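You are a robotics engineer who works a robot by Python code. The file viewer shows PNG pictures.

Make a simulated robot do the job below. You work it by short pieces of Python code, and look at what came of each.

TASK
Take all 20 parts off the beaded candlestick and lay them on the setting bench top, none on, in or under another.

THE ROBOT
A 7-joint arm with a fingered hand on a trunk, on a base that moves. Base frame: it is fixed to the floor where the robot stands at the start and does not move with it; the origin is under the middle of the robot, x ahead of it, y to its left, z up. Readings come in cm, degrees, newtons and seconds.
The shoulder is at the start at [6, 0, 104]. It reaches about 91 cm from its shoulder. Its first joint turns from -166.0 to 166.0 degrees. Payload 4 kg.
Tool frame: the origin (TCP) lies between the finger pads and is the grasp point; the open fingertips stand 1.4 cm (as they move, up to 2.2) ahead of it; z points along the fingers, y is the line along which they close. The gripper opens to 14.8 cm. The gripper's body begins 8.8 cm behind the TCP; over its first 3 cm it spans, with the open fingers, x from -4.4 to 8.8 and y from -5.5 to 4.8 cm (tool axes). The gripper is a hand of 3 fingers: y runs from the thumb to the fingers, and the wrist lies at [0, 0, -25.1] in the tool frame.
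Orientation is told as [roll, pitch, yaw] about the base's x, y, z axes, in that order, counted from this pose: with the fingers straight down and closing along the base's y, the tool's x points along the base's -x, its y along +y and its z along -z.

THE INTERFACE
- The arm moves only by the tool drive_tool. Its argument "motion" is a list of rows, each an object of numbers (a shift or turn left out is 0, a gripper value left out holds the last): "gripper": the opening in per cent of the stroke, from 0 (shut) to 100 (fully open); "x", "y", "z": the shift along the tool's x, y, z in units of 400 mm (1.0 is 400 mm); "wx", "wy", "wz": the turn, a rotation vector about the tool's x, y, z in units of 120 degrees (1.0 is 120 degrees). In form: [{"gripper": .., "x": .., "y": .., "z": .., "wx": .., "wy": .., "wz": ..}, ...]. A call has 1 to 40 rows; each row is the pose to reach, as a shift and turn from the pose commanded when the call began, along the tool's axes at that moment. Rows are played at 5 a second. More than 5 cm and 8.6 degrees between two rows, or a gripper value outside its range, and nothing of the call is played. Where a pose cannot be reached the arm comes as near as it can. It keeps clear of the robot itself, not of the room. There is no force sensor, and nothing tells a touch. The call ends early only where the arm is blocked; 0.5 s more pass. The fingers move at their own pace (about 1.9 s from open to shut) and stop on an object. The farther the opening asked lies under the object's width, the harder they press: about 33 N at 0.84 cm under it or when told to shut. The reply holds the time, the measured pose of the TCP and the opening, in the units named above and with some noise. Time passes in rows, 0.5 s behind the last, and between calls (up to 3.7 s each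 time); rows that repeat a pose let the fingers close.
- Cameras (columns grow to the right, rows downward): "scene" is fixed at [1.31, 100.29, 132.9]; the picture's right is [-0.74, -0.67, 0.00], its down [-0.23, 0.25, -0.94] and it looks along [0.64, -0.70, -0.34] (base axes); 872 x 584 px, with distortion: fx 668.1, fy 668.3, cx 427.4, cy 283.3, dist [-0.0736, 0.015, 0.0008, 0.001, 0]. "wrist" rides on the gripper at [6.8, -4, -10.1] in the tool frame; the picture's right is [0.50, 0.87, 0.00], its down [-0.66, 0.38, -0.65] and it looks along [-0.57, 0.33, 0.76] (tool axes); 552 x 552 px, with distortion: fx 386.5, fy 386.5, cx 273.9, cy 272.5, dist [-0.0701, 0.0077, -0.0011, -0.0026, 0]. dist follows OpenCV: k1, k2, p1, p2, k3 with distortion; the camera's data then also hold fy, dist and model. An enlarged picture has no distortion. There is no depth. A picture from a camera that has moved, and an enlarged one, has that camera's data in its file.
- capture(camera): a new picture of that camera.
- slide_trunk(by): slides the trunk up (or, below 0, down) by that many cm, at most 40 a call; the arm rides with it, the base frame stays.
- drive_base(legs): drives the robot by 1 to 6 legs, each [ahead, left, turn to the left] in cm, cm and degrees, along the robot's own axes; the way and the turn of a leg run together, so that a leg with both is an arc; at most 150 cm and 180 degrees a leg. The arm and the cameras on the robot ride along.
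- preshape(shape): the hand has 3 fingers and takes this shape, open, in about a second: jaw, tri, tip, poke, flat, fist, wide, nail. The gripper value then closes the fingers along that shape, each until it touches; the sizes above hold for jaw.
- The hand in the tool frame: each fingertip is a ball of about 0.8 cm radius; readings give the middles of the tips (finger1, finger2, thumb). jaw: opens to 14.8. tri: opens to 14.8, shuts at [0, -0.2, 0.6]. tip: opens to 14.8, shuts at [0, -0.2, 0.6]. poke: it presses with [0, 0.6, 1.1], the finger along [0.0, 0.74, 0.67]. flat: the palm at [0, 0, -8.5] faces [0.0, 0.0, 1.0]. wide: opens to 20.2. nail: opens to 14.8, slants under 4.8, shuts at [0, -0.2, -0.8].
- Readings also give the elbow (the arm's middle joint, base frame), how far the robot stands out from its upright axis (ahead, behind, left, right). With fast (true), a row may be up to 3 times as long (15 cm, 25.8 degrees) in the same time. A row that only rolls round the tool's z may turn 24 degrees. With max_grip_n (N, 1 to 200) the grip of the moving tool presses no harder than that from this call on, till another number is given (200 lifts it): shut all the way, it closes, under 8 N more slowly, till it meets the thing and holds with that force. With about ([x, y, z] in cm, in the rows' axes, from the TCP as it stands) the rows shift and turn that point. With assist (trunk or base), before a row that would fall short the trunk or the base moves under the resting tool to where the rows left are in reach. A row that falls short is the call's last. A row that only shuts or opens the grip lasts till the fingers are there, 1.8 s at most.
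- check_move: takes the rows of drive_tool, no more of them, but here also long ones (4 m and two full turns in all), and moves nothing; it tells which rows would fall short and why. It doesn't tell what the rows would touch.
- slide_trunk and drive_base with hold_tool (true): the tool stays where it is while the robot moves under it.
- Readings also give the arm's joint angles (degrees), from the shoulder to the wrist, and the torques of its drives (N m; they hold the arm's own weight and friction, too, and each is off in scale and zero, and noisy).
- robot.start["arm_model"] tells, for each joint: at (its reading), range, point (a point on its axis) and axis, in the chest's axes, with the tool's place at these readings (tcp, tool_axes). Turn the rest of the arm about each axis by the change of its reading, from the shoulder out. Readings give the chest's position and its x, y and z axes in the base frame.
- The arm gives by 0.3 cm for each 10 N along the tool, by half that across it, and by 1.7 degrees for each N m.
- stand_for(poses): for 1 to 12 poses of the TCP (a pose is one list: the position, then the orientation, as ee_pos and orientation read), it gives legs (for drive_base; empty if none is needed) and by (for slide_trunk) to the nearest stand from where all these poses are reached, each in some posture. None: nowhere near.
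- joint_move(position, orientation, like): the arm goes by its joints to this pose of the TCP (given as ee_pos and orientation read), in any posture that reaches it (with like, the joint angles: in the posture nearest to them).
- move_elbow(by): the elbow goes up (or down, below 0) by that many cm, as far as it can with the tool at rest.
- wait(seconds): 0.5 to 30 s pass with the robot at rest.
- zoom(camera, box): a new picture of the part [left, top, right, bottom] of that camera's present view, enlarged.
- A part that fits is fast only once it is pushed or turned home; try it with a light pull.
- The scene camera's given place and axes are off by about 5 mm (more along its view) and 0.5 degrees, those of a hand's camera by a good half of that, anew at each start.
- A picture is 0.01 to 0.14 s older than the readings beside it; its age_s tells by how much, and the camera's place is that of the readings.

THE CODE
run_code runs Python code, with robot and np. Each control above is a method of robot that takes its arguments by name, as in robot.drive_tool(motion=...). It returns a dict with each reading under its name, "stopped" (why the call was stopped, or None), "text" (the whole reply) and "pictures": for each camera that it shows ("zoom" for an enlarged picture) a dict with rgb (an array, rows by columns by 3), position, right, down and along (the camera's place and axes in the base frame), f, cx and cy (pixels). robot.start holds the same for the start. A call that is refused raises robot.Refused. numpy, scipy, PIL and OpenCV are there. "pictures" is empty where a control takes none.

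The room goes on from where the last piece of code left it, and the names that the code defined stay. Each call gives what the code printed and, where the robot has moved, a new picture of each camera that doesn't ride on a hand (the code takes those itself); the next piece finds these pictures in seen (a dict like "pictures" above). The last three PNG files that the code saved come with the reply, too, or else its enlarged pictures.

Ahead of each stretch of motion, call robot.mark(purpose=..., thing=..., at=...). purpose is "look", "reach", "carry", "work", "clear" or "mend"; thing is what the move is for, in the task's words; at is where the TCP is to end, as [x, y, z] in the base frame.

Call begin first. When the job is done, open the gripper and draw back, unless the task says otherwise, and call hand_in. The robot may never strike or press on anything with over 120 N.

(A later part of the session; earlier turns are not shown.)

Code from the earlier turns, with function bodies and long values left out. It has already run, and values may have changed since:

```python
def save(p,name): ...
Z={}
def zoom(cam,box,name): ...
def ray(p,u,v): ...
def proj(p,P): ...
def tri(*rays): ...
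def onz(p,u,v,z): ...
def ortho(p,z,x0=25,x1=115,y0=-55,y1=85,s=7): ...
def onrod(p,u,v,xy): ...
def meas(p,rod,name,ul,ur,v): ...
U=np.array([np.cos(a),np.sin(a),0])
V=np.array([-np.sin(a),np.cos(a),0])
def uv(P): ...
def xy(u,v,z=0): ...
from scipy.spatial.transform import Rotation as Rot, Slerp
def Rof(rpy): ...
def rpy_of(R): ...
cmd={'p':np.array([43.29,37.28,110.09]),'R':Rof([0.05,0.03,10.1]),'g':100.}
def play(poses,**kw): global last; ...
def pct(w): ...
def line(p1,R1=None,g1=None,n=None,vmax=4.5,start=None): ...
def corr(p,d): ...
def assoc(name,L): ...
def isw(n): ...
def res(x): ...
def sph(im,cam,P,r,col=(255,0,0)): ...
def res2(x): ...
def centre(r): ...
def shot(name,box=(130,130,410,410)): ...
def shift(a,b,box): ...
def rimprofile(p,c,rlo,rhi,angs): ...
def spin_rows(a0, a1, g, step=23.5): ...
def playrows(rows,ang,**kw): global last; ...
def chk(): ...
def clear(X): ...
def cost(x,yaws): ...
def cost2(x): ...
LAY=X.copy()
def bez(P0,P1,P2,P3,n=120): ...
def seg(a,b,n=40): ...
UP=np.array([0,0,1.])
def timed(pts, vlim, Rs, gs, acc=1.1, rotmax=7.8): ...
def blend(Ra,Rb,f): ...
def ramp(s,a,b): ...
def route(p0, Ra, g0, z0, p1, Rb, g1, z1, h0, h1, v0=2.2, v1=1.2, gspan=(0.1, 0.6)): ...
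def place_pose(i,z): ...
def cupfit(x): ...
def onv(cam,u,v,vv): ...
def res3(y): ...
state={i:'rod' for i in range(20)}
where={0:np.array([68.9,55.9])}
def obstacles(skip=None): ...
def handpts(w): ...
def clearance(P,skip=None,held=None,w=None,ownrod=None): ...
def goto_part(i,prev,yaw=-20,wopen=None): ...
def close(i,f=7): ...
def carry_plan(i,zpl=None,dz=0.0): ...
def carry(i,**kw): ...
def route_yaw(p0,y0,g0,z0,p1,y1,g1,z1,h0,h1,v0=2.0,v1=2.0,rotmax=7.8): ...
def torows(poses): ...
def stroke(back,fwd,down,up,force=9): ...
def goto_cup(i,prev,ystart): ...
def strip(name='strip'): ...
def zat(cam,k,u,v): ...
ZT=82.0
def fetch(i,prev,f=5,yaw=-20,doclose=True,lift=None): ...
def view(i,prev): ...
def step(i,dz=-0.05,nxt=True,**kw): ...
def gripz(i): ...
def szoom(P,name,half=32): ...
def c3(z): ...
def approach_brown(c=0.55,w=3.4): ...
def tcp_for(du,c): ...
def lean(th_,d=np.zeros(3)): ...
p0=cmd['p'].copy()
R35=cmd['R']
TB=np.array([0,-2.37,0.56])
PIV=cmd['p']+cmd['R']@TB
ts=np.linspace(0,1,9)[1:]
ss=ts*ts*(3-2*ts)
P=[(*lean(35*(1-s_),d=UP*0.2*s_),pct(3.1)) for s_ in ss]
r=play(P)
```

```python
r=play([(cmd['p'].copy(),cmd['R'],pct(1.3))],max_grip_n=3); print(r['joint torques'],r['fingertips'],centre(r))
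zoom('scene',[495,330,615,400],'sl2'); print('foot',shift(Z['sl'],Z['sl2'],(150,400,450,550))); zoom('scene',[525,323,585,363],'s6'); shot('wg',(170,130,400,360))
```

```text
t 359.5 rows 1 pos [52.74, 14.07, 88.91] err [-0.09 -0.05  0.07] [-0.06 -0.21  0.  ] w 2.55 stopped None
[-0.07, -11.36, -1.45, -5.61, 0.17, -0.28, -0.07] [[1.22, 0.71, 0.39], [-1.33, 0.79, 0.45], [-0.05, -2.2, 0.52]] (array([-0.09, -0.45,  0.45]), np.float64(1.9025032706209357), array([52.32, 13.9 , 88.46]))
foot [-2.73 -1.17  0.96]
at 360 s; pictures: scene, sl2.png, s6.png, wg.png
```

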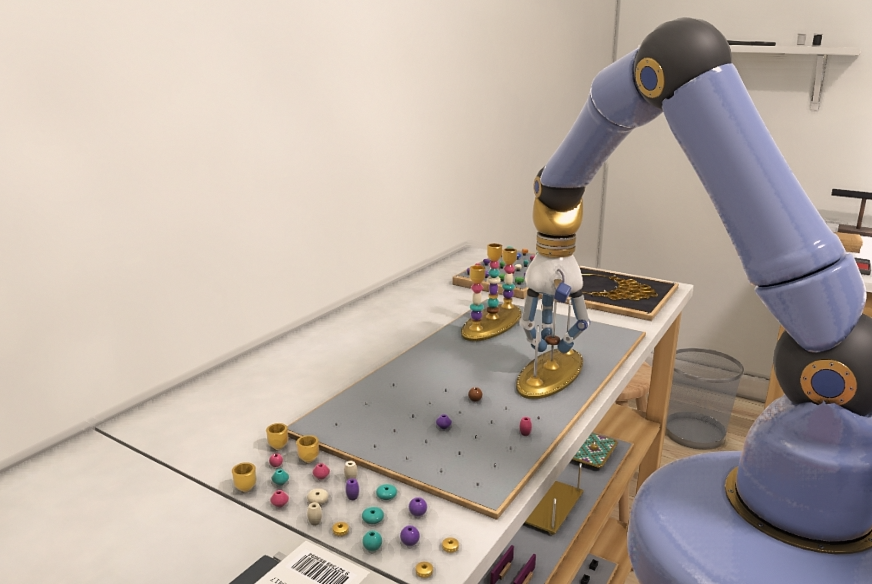

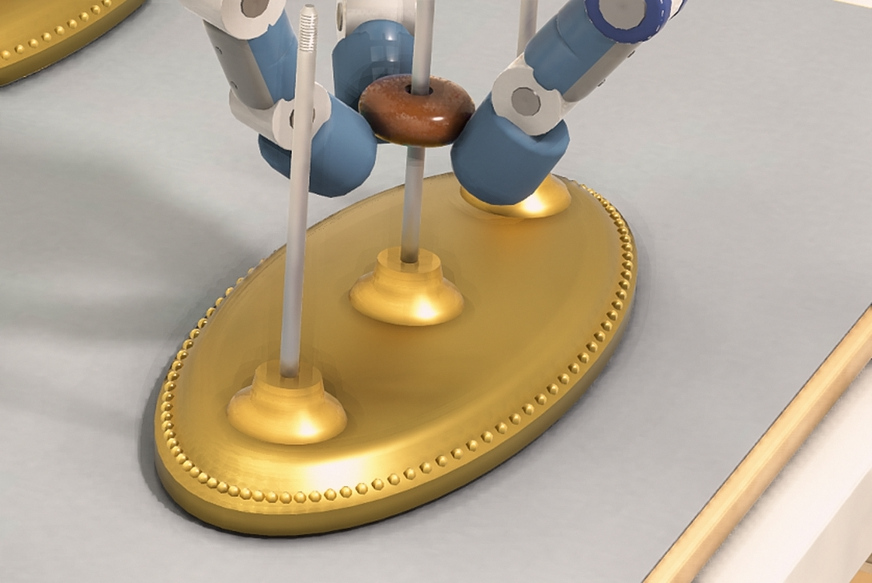

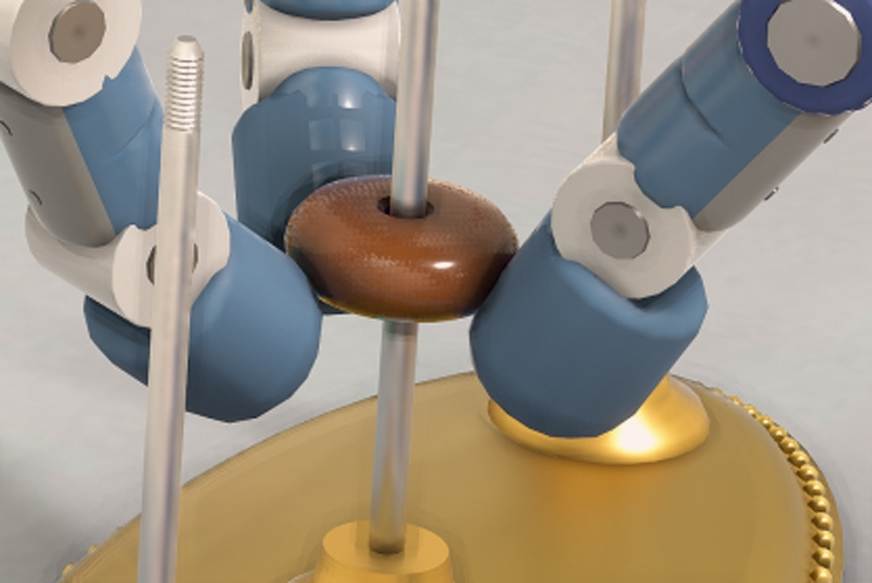

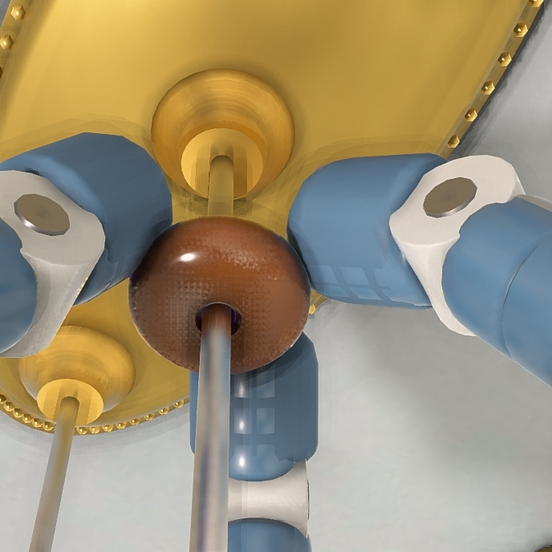

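```python
sv=dict(cmd)
for u_,v_,yw in [(49.7,43.6,-60),(49.7,43.8,-52),(49.4,43.8,-56),(49.2,43.7,-60),(49.3,43.9,-64)]:
    p=xy(u_,v_,83.5); R=Rof([0,0,yw+10.1]); cmd['p']=p; cmd['R']=R
    Hs=handpts(3.7); Q=p+Hs[:,:3]@R.T; db=(np.hypot(np.maximum(Q@V-40.6,0),np.maximum(Q[:,2]-83.0,0))-Hs[:,3]).min()
    print(u_,v_,yw,clearance([(p,R,pct(3.7))],skip=19)[:3],'board',round(db,2))
cmd.update(sv)
```

```text
49.7 43.6 -60 [('placed18', (0.42, 0)), ('placed16', (0.46, 0)), ('placed15', (0.71, 0))] board 0.31
49.7 43.8 -52 [('placed15', (0.04, 0)), ('placed18', (0.07, 0)), ('placed16', (0.89, 0))] board 0.12
49.4 43.8 -56 [('placed18', (0.02, 0)), ('placed15', (0.4, 0)), ('placed16', (0.89, 0))] board 0.29
49.2 43.7 -60 [('placed18', (0.05, 0)), ('placed16', (0.83, 0)), ('placed15', (0.85, 0))] board 0.39
49.3 43.9 -64 [('placed18', (0.24, 0)), ('placed16', (0.44, 0)), ('placed15', (0.89, 0))] board 0.37
at 360 s; pictures: none, as the robot has not moved
```

```python
LAY[19]=[49.7,43.6,-60]
p1,R1=place_pose(19,83.45)
P=route(cmd['p'],cmd['R'],pct(1.3),99.0,p1,R1,pct(1.3),ZT+5.0,3,12,v0=1.8,v1=1.3)
print(len(P),clearance(P,skip=19,w=1.9))
robot.mark(purpose='carry',thing='brown disc bead',at=[float(v) for v in p1])
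r=play(P); print(r['joint torques'],r['fingertips'],centre(r))
szoom(np.r_[p1[:2],83.2],'plh'); shot('wg',(130,100,440,410))
```

```text
22 [('rodM', (0.08, 5)), ('placed15', (0.69, 21)), ('placed18', (0.7, 21)), ('placed16', (0.9, 21))]
t 364.3 rows 22 pos [41.32, 51.66, 83.35] err [ 0.04  0.02 -0.1 ] [ 0.08  0.06 -0.5 ] w 1.45 stopped None
[0.44, -10.59, -0.43, -4.2, 0.1, -0.14, -0.1] [[0.92, 0.52, 0.36], [-0.9, 0.5, 0.37], [0.01, -1.43, 0.42]] (array([ 0.02, -0.25,  0.38]), np.float64(0.7669656190365011), array([41.12, 51.52, 82.97]))
at 364 s; pictures: scene, plh.png, wg.png
```

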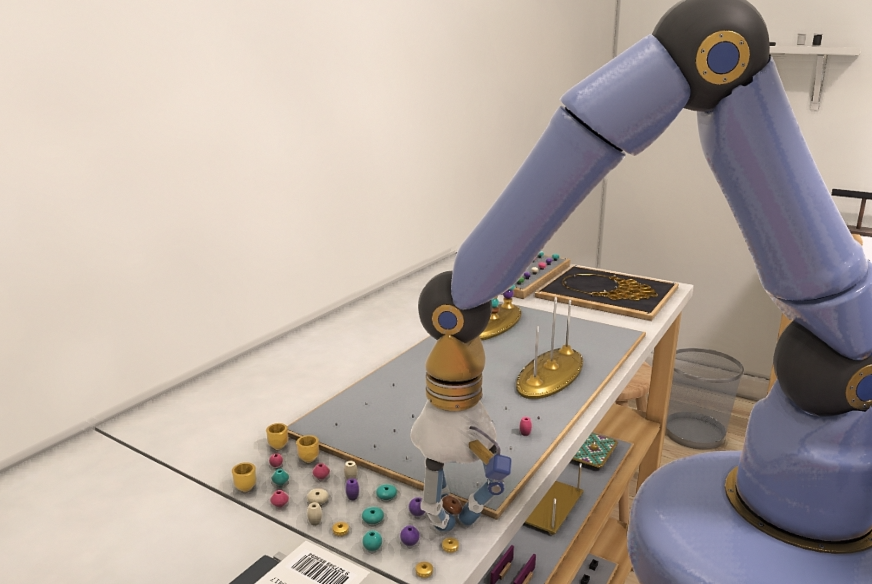

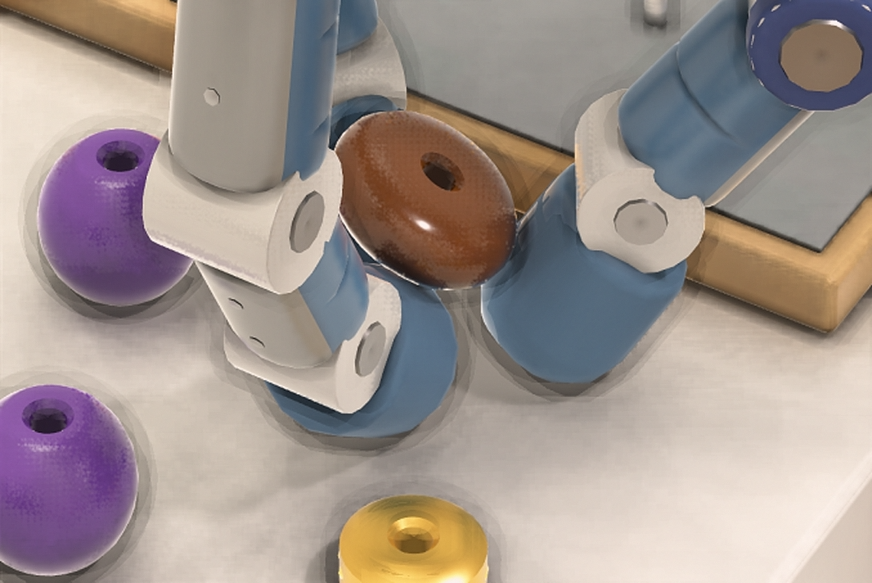

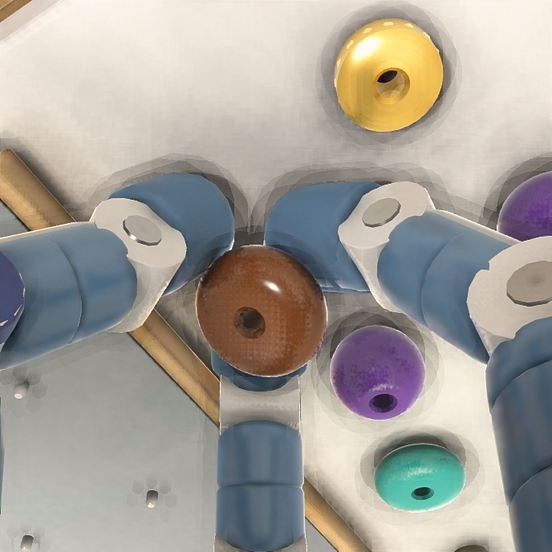

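```python
robot.mark(purpose='clear',thing='brown disc bead',at=[float(v) for v in cmd['p']])
p=cmd['p'].copy(); R=cmd['R']
r=play([(p,R,pct(w_)) for w_ in (1.85,2.25,2.65)]); print(r['joint torques'],r['fingertips'],centre(r))
szoom(np.r_[p1[:2],83.2],'plh'); shot('wg',(130,100,440,410))
```

```text
t 365.7 rows 3 pos [41.38, 51.68, 83.47] err [0.1  0.04 0.02] [ 0.14 -0.01 -0.5 ] w 2.82 stopped None
[0.09, -9.86, -0.44, -4.44, 0.04, -0.12, -0.05] [[1.72, 1.11, 0.56], [-1.87, 1.13, 0.6], [0.0, -2.22, 0.61]] (array([-0.08, -0.07,  0.59]), np.float64(2.7058221524626336), array([41.38, 51.57, 82.88]))
at 366 s; pictures: scene, plh.png, wg.png
```

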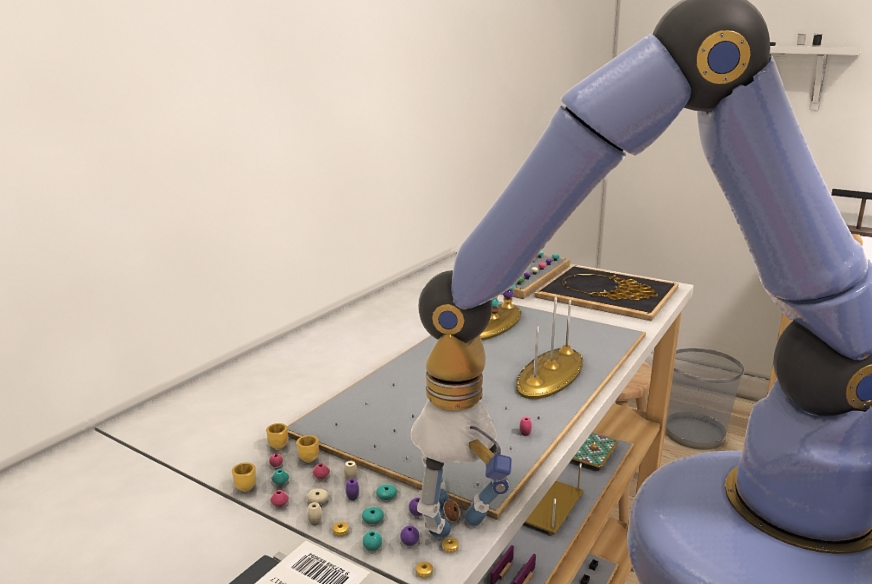

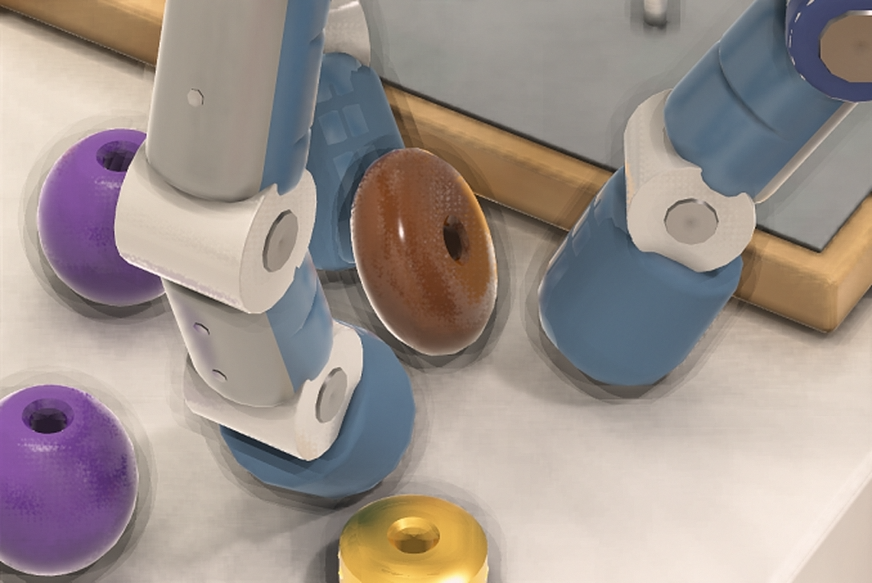

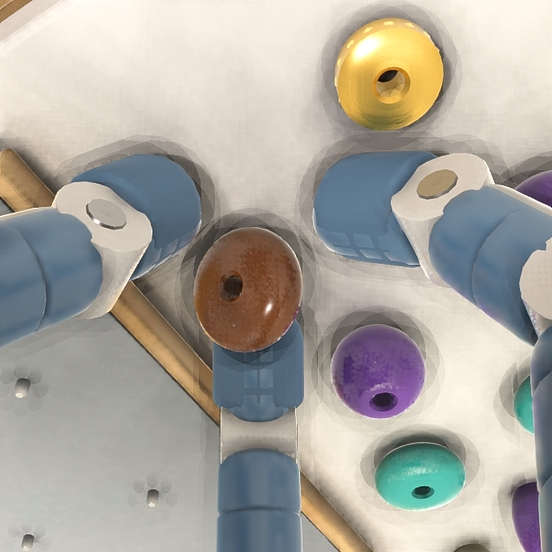

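```python
r=play([(p,R,pct(w_)) for w_ in (3.15,3.6)]); print(r['joint torques'],r['fingertips'],centre(r))
szoom(np.r_[p1[:2],83.2],'plh'); shot('wg',(130,100,440,410))
```

```text
t 366.5 rows 2 pos [41.39, 51.69, 83.46] err [0.11 0.05 0.01] [ 0.14 -0.01 -0.5 ] w 3.69 stopped None
[0.3, -9.82, -0.54, -4.4, 0.04, -0.07, -0.06] [[2.22, 1.33, 0.66], [-2.17, 1.31, 0.54], [-0.04, -2.63, 0.56]] (array([ 0.03, -0.05,  0.59]), np.float64(3.5704665941042513), array([41.33, 51.69, 82.87]))
at 366 s; pictures: scene, plh.png, wg.png
```

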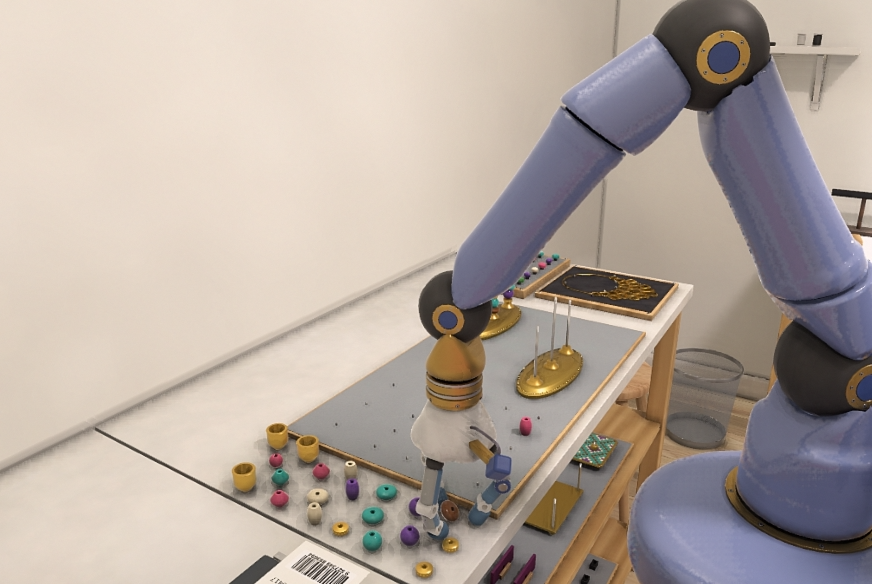

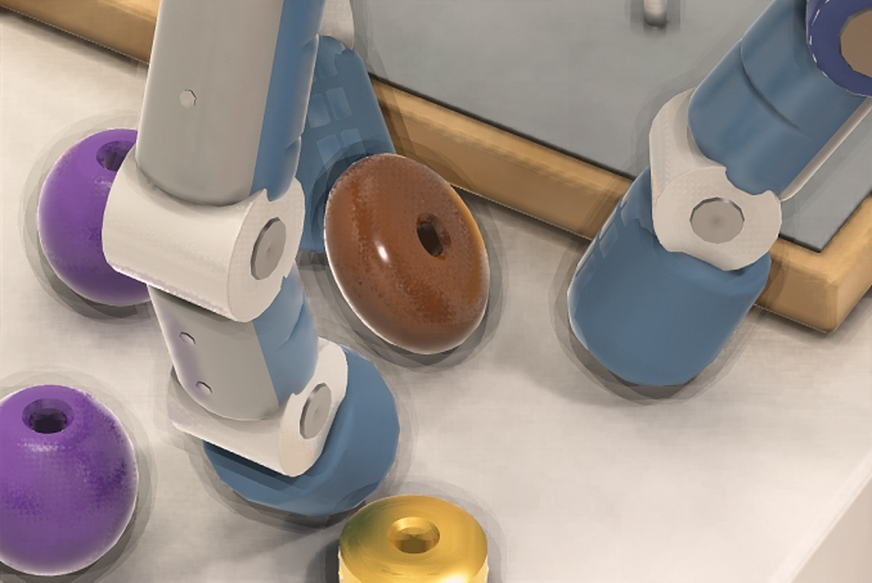

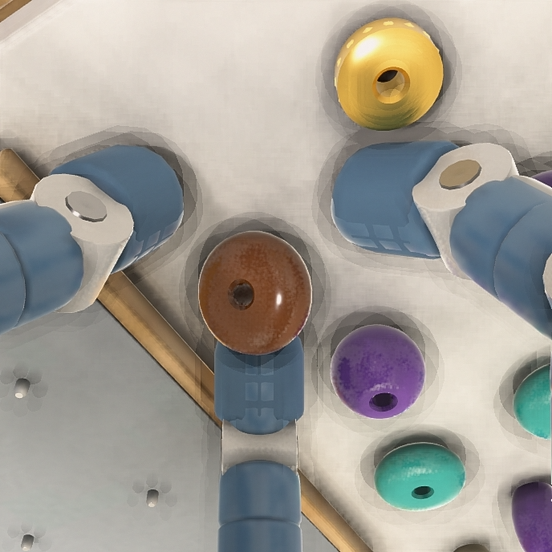

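```python
P=[(p+UP*dz_-0.1*U*min(1,dz_/0.3),R,pct(w_)) for w_,dz_ in ((4.1,0.1),(4.6,0.3),(5.05,0.55),(5.4,0.85))]
print(clearance(P,skip=19))
for q,_,g in P:
    Hs=handpts(g*0.148); Q=q+Hs[:,:3]@R.T; print('board',round((np.hypot(np.maximum(Q@V-40.6,0),np.maximum(Q[:,2]-83.0,0))-Hs[:,3]).min(),2),end=' ')
r=play(P); print(r['joint torques'])
szoom(np.r_[p1[:2],83.2],'plh'); shot('wg',(130,100,440,410))
```

```text
[('placed16', (0.36, 1)), ('placed18', (0.37, 0)), ('placed15', (0.72, 0)), ('placed17', (2.4, 2))]
board 0.26 board 0.31 board 0.36 board 0.51 t 367.8 rows 4 pos [41.2, 51.83, 84.22] err [ 0.01  0.21 -0.08] [ 0.14 -0.01 -0.5 ] w 5.5 stopped None
[0.03, -9.6, -0.45, -4.52, 0.03, -0.12, -0.03]
at 368 s; pictures: scene, plh.png, wg.png
```

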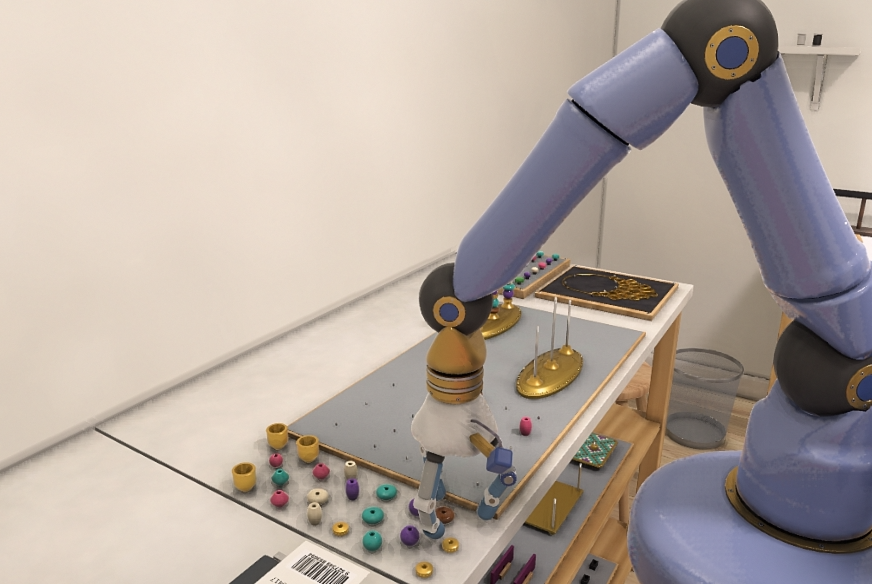

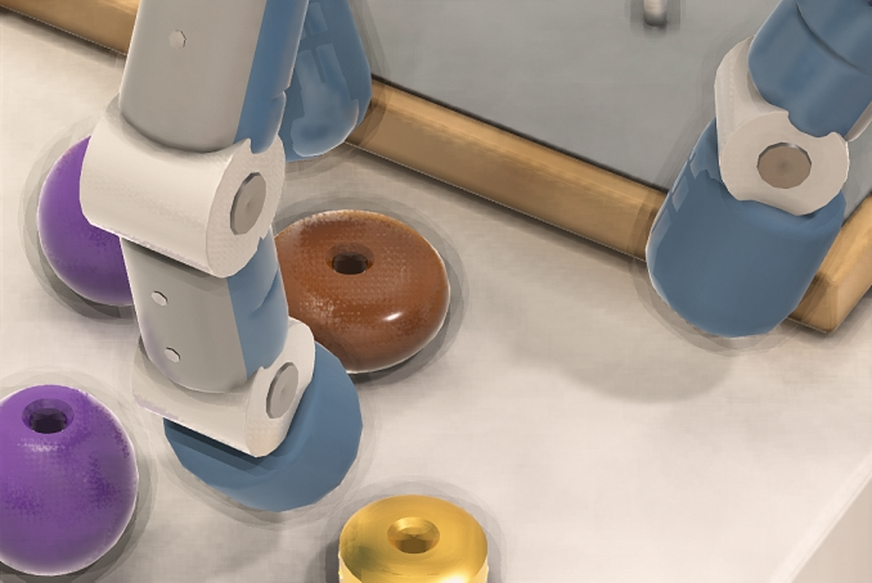

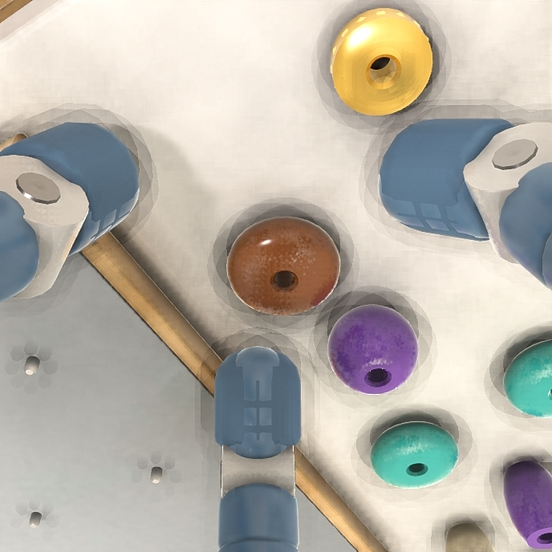

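```python
state[19]='placed'; where[19]=xy(50.8,43.4)[:2]
p0=cmd['p'].copy(); a_=p0+UP*3.0; pe=np.array([40.0,47.0,106.0])
A=seg(p0,a_); B=bez(a_,a_+UP*7,pe-np.array([-0.5,1.5,6]),pe)
sB=np.r_[0,np.cumsum(np.linalg.norm(np.diff(B,axis=0),axis=1))]; sB/=sB[-1]
f=np.r_[np.zeros(40),ramp(sB,0.05,1.0)]
P=timed(np.vstack([A,B]),np.r_[np.full(40,2.0),np.full(120,4.0)],blend(cmd['R'],Rof([0,0,-25]),f),cmd['g']+(100-cmd['g'])*np.r_[np.zeros(40),ramp(sB,0.05,0.7)])
print(len(P),robot.check_move(motion=torows(P))['text'],clearance(P))
robot.mark(purpose='clear',thing='brown disc bead',at=[float(v) for v in pe])
r=play(P); print(r['text'])
strip('fin1'); zoom('scene',[440,230,620,410],'fin2'); r=robot.capture(camera='wrist'); wf=r['pictures']['wrist']; save(wf,'fin3.png')
```

```text
10 every row is in reach
fingertips at the last pose, as now bent (base frame): [[38.0, 50.0, 105.4], [43.5, 47.3, 105.4], [38.5, 43.9, 105.4]] [('placed16', (0.73, 0)), ('placed19', (0.85, 0)), ('placed18', (0.88, 0)), ('placed15', (0.96, 0))]
t 370.3 rows 10 pos [39.99, 47.18, 106.0] err [-0.01  0.18  0.  ] [-0.31  0.04 -0.4 ] w 14.75 stopped None
time_s: 370.3
ee_pos: [39.99, 47.18, 106.0]
orientation: [-0.3, -0.1, -25.4]
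gripper_width: 14.75
shape: jaw
fingertips: [[7.07, 4.09, 0.55], [-7.16, 4.08, 0.57], [-0.01, -8.21, 0.63]]
joint angles: [-33.7, -1.6, -12.0, 109.8, -0.6, 71.9, -32.6]
joint torques: [0.22, -5.75, -0.07, -6.14, 0.04, -0.08, -0.07]
elbow: [12.87, 30.45, 137.72]
joints allow a turn about the tool's z of: [200.0, -140.0]
trunk travel left (down, up): [-47.5, 11.5]
robot x, y, heading: [4.64, 28.1, 10.0]
stands out: [47.4, 33.9, 33.4, 30.9]
chest position: [4.72, 27.91, 104.08]
chest axes: [[0.9844, 0.1757, 0.0001], [-0.1757, 0.9844, 0.0], [-0.0001, 0.0, 1.0]]
at 370 s; pictures: scene, fin1.png, fin2.png, fin3.png
```

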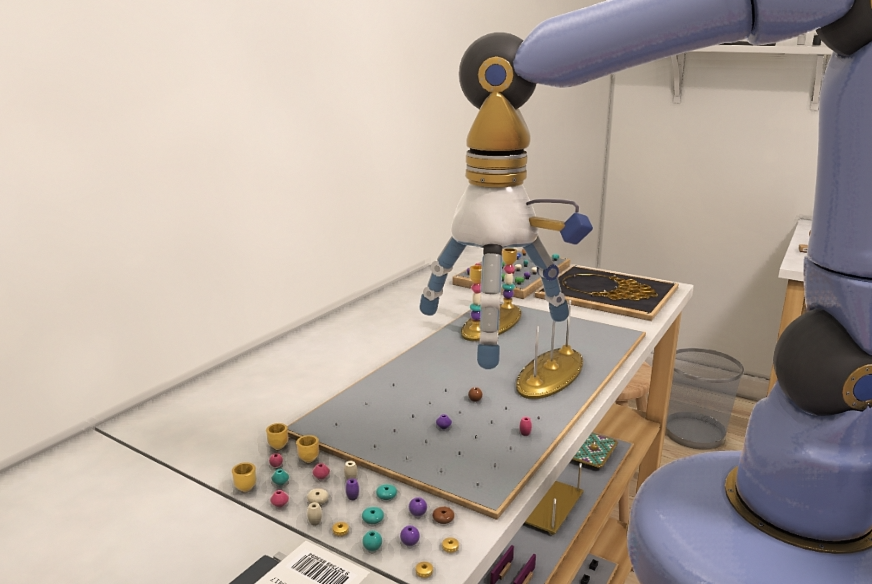

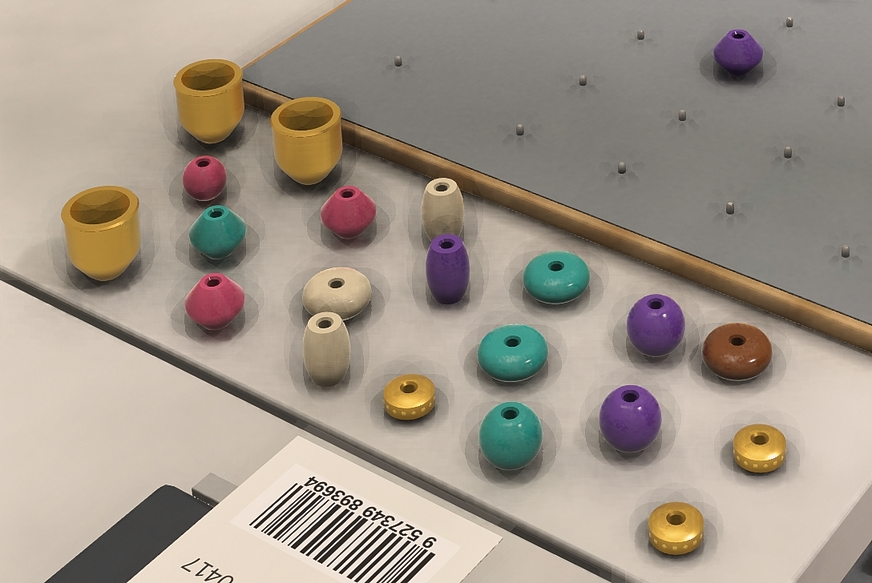

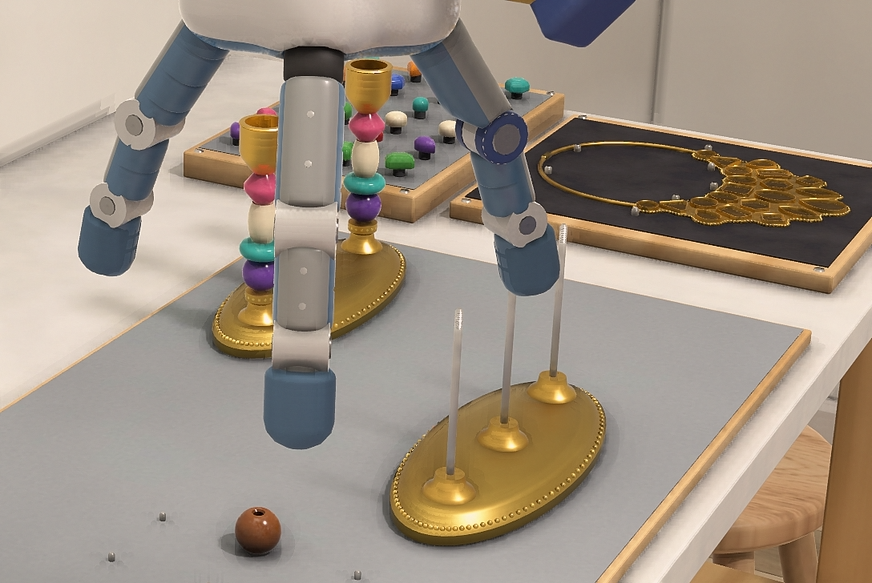

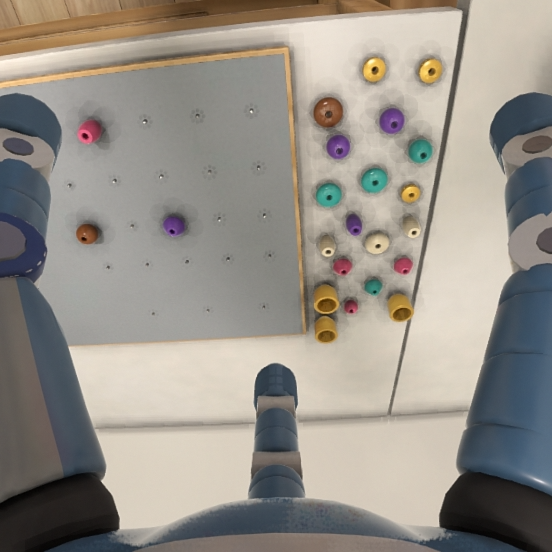

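Request:
hand_in()

```text
Handed in.
```

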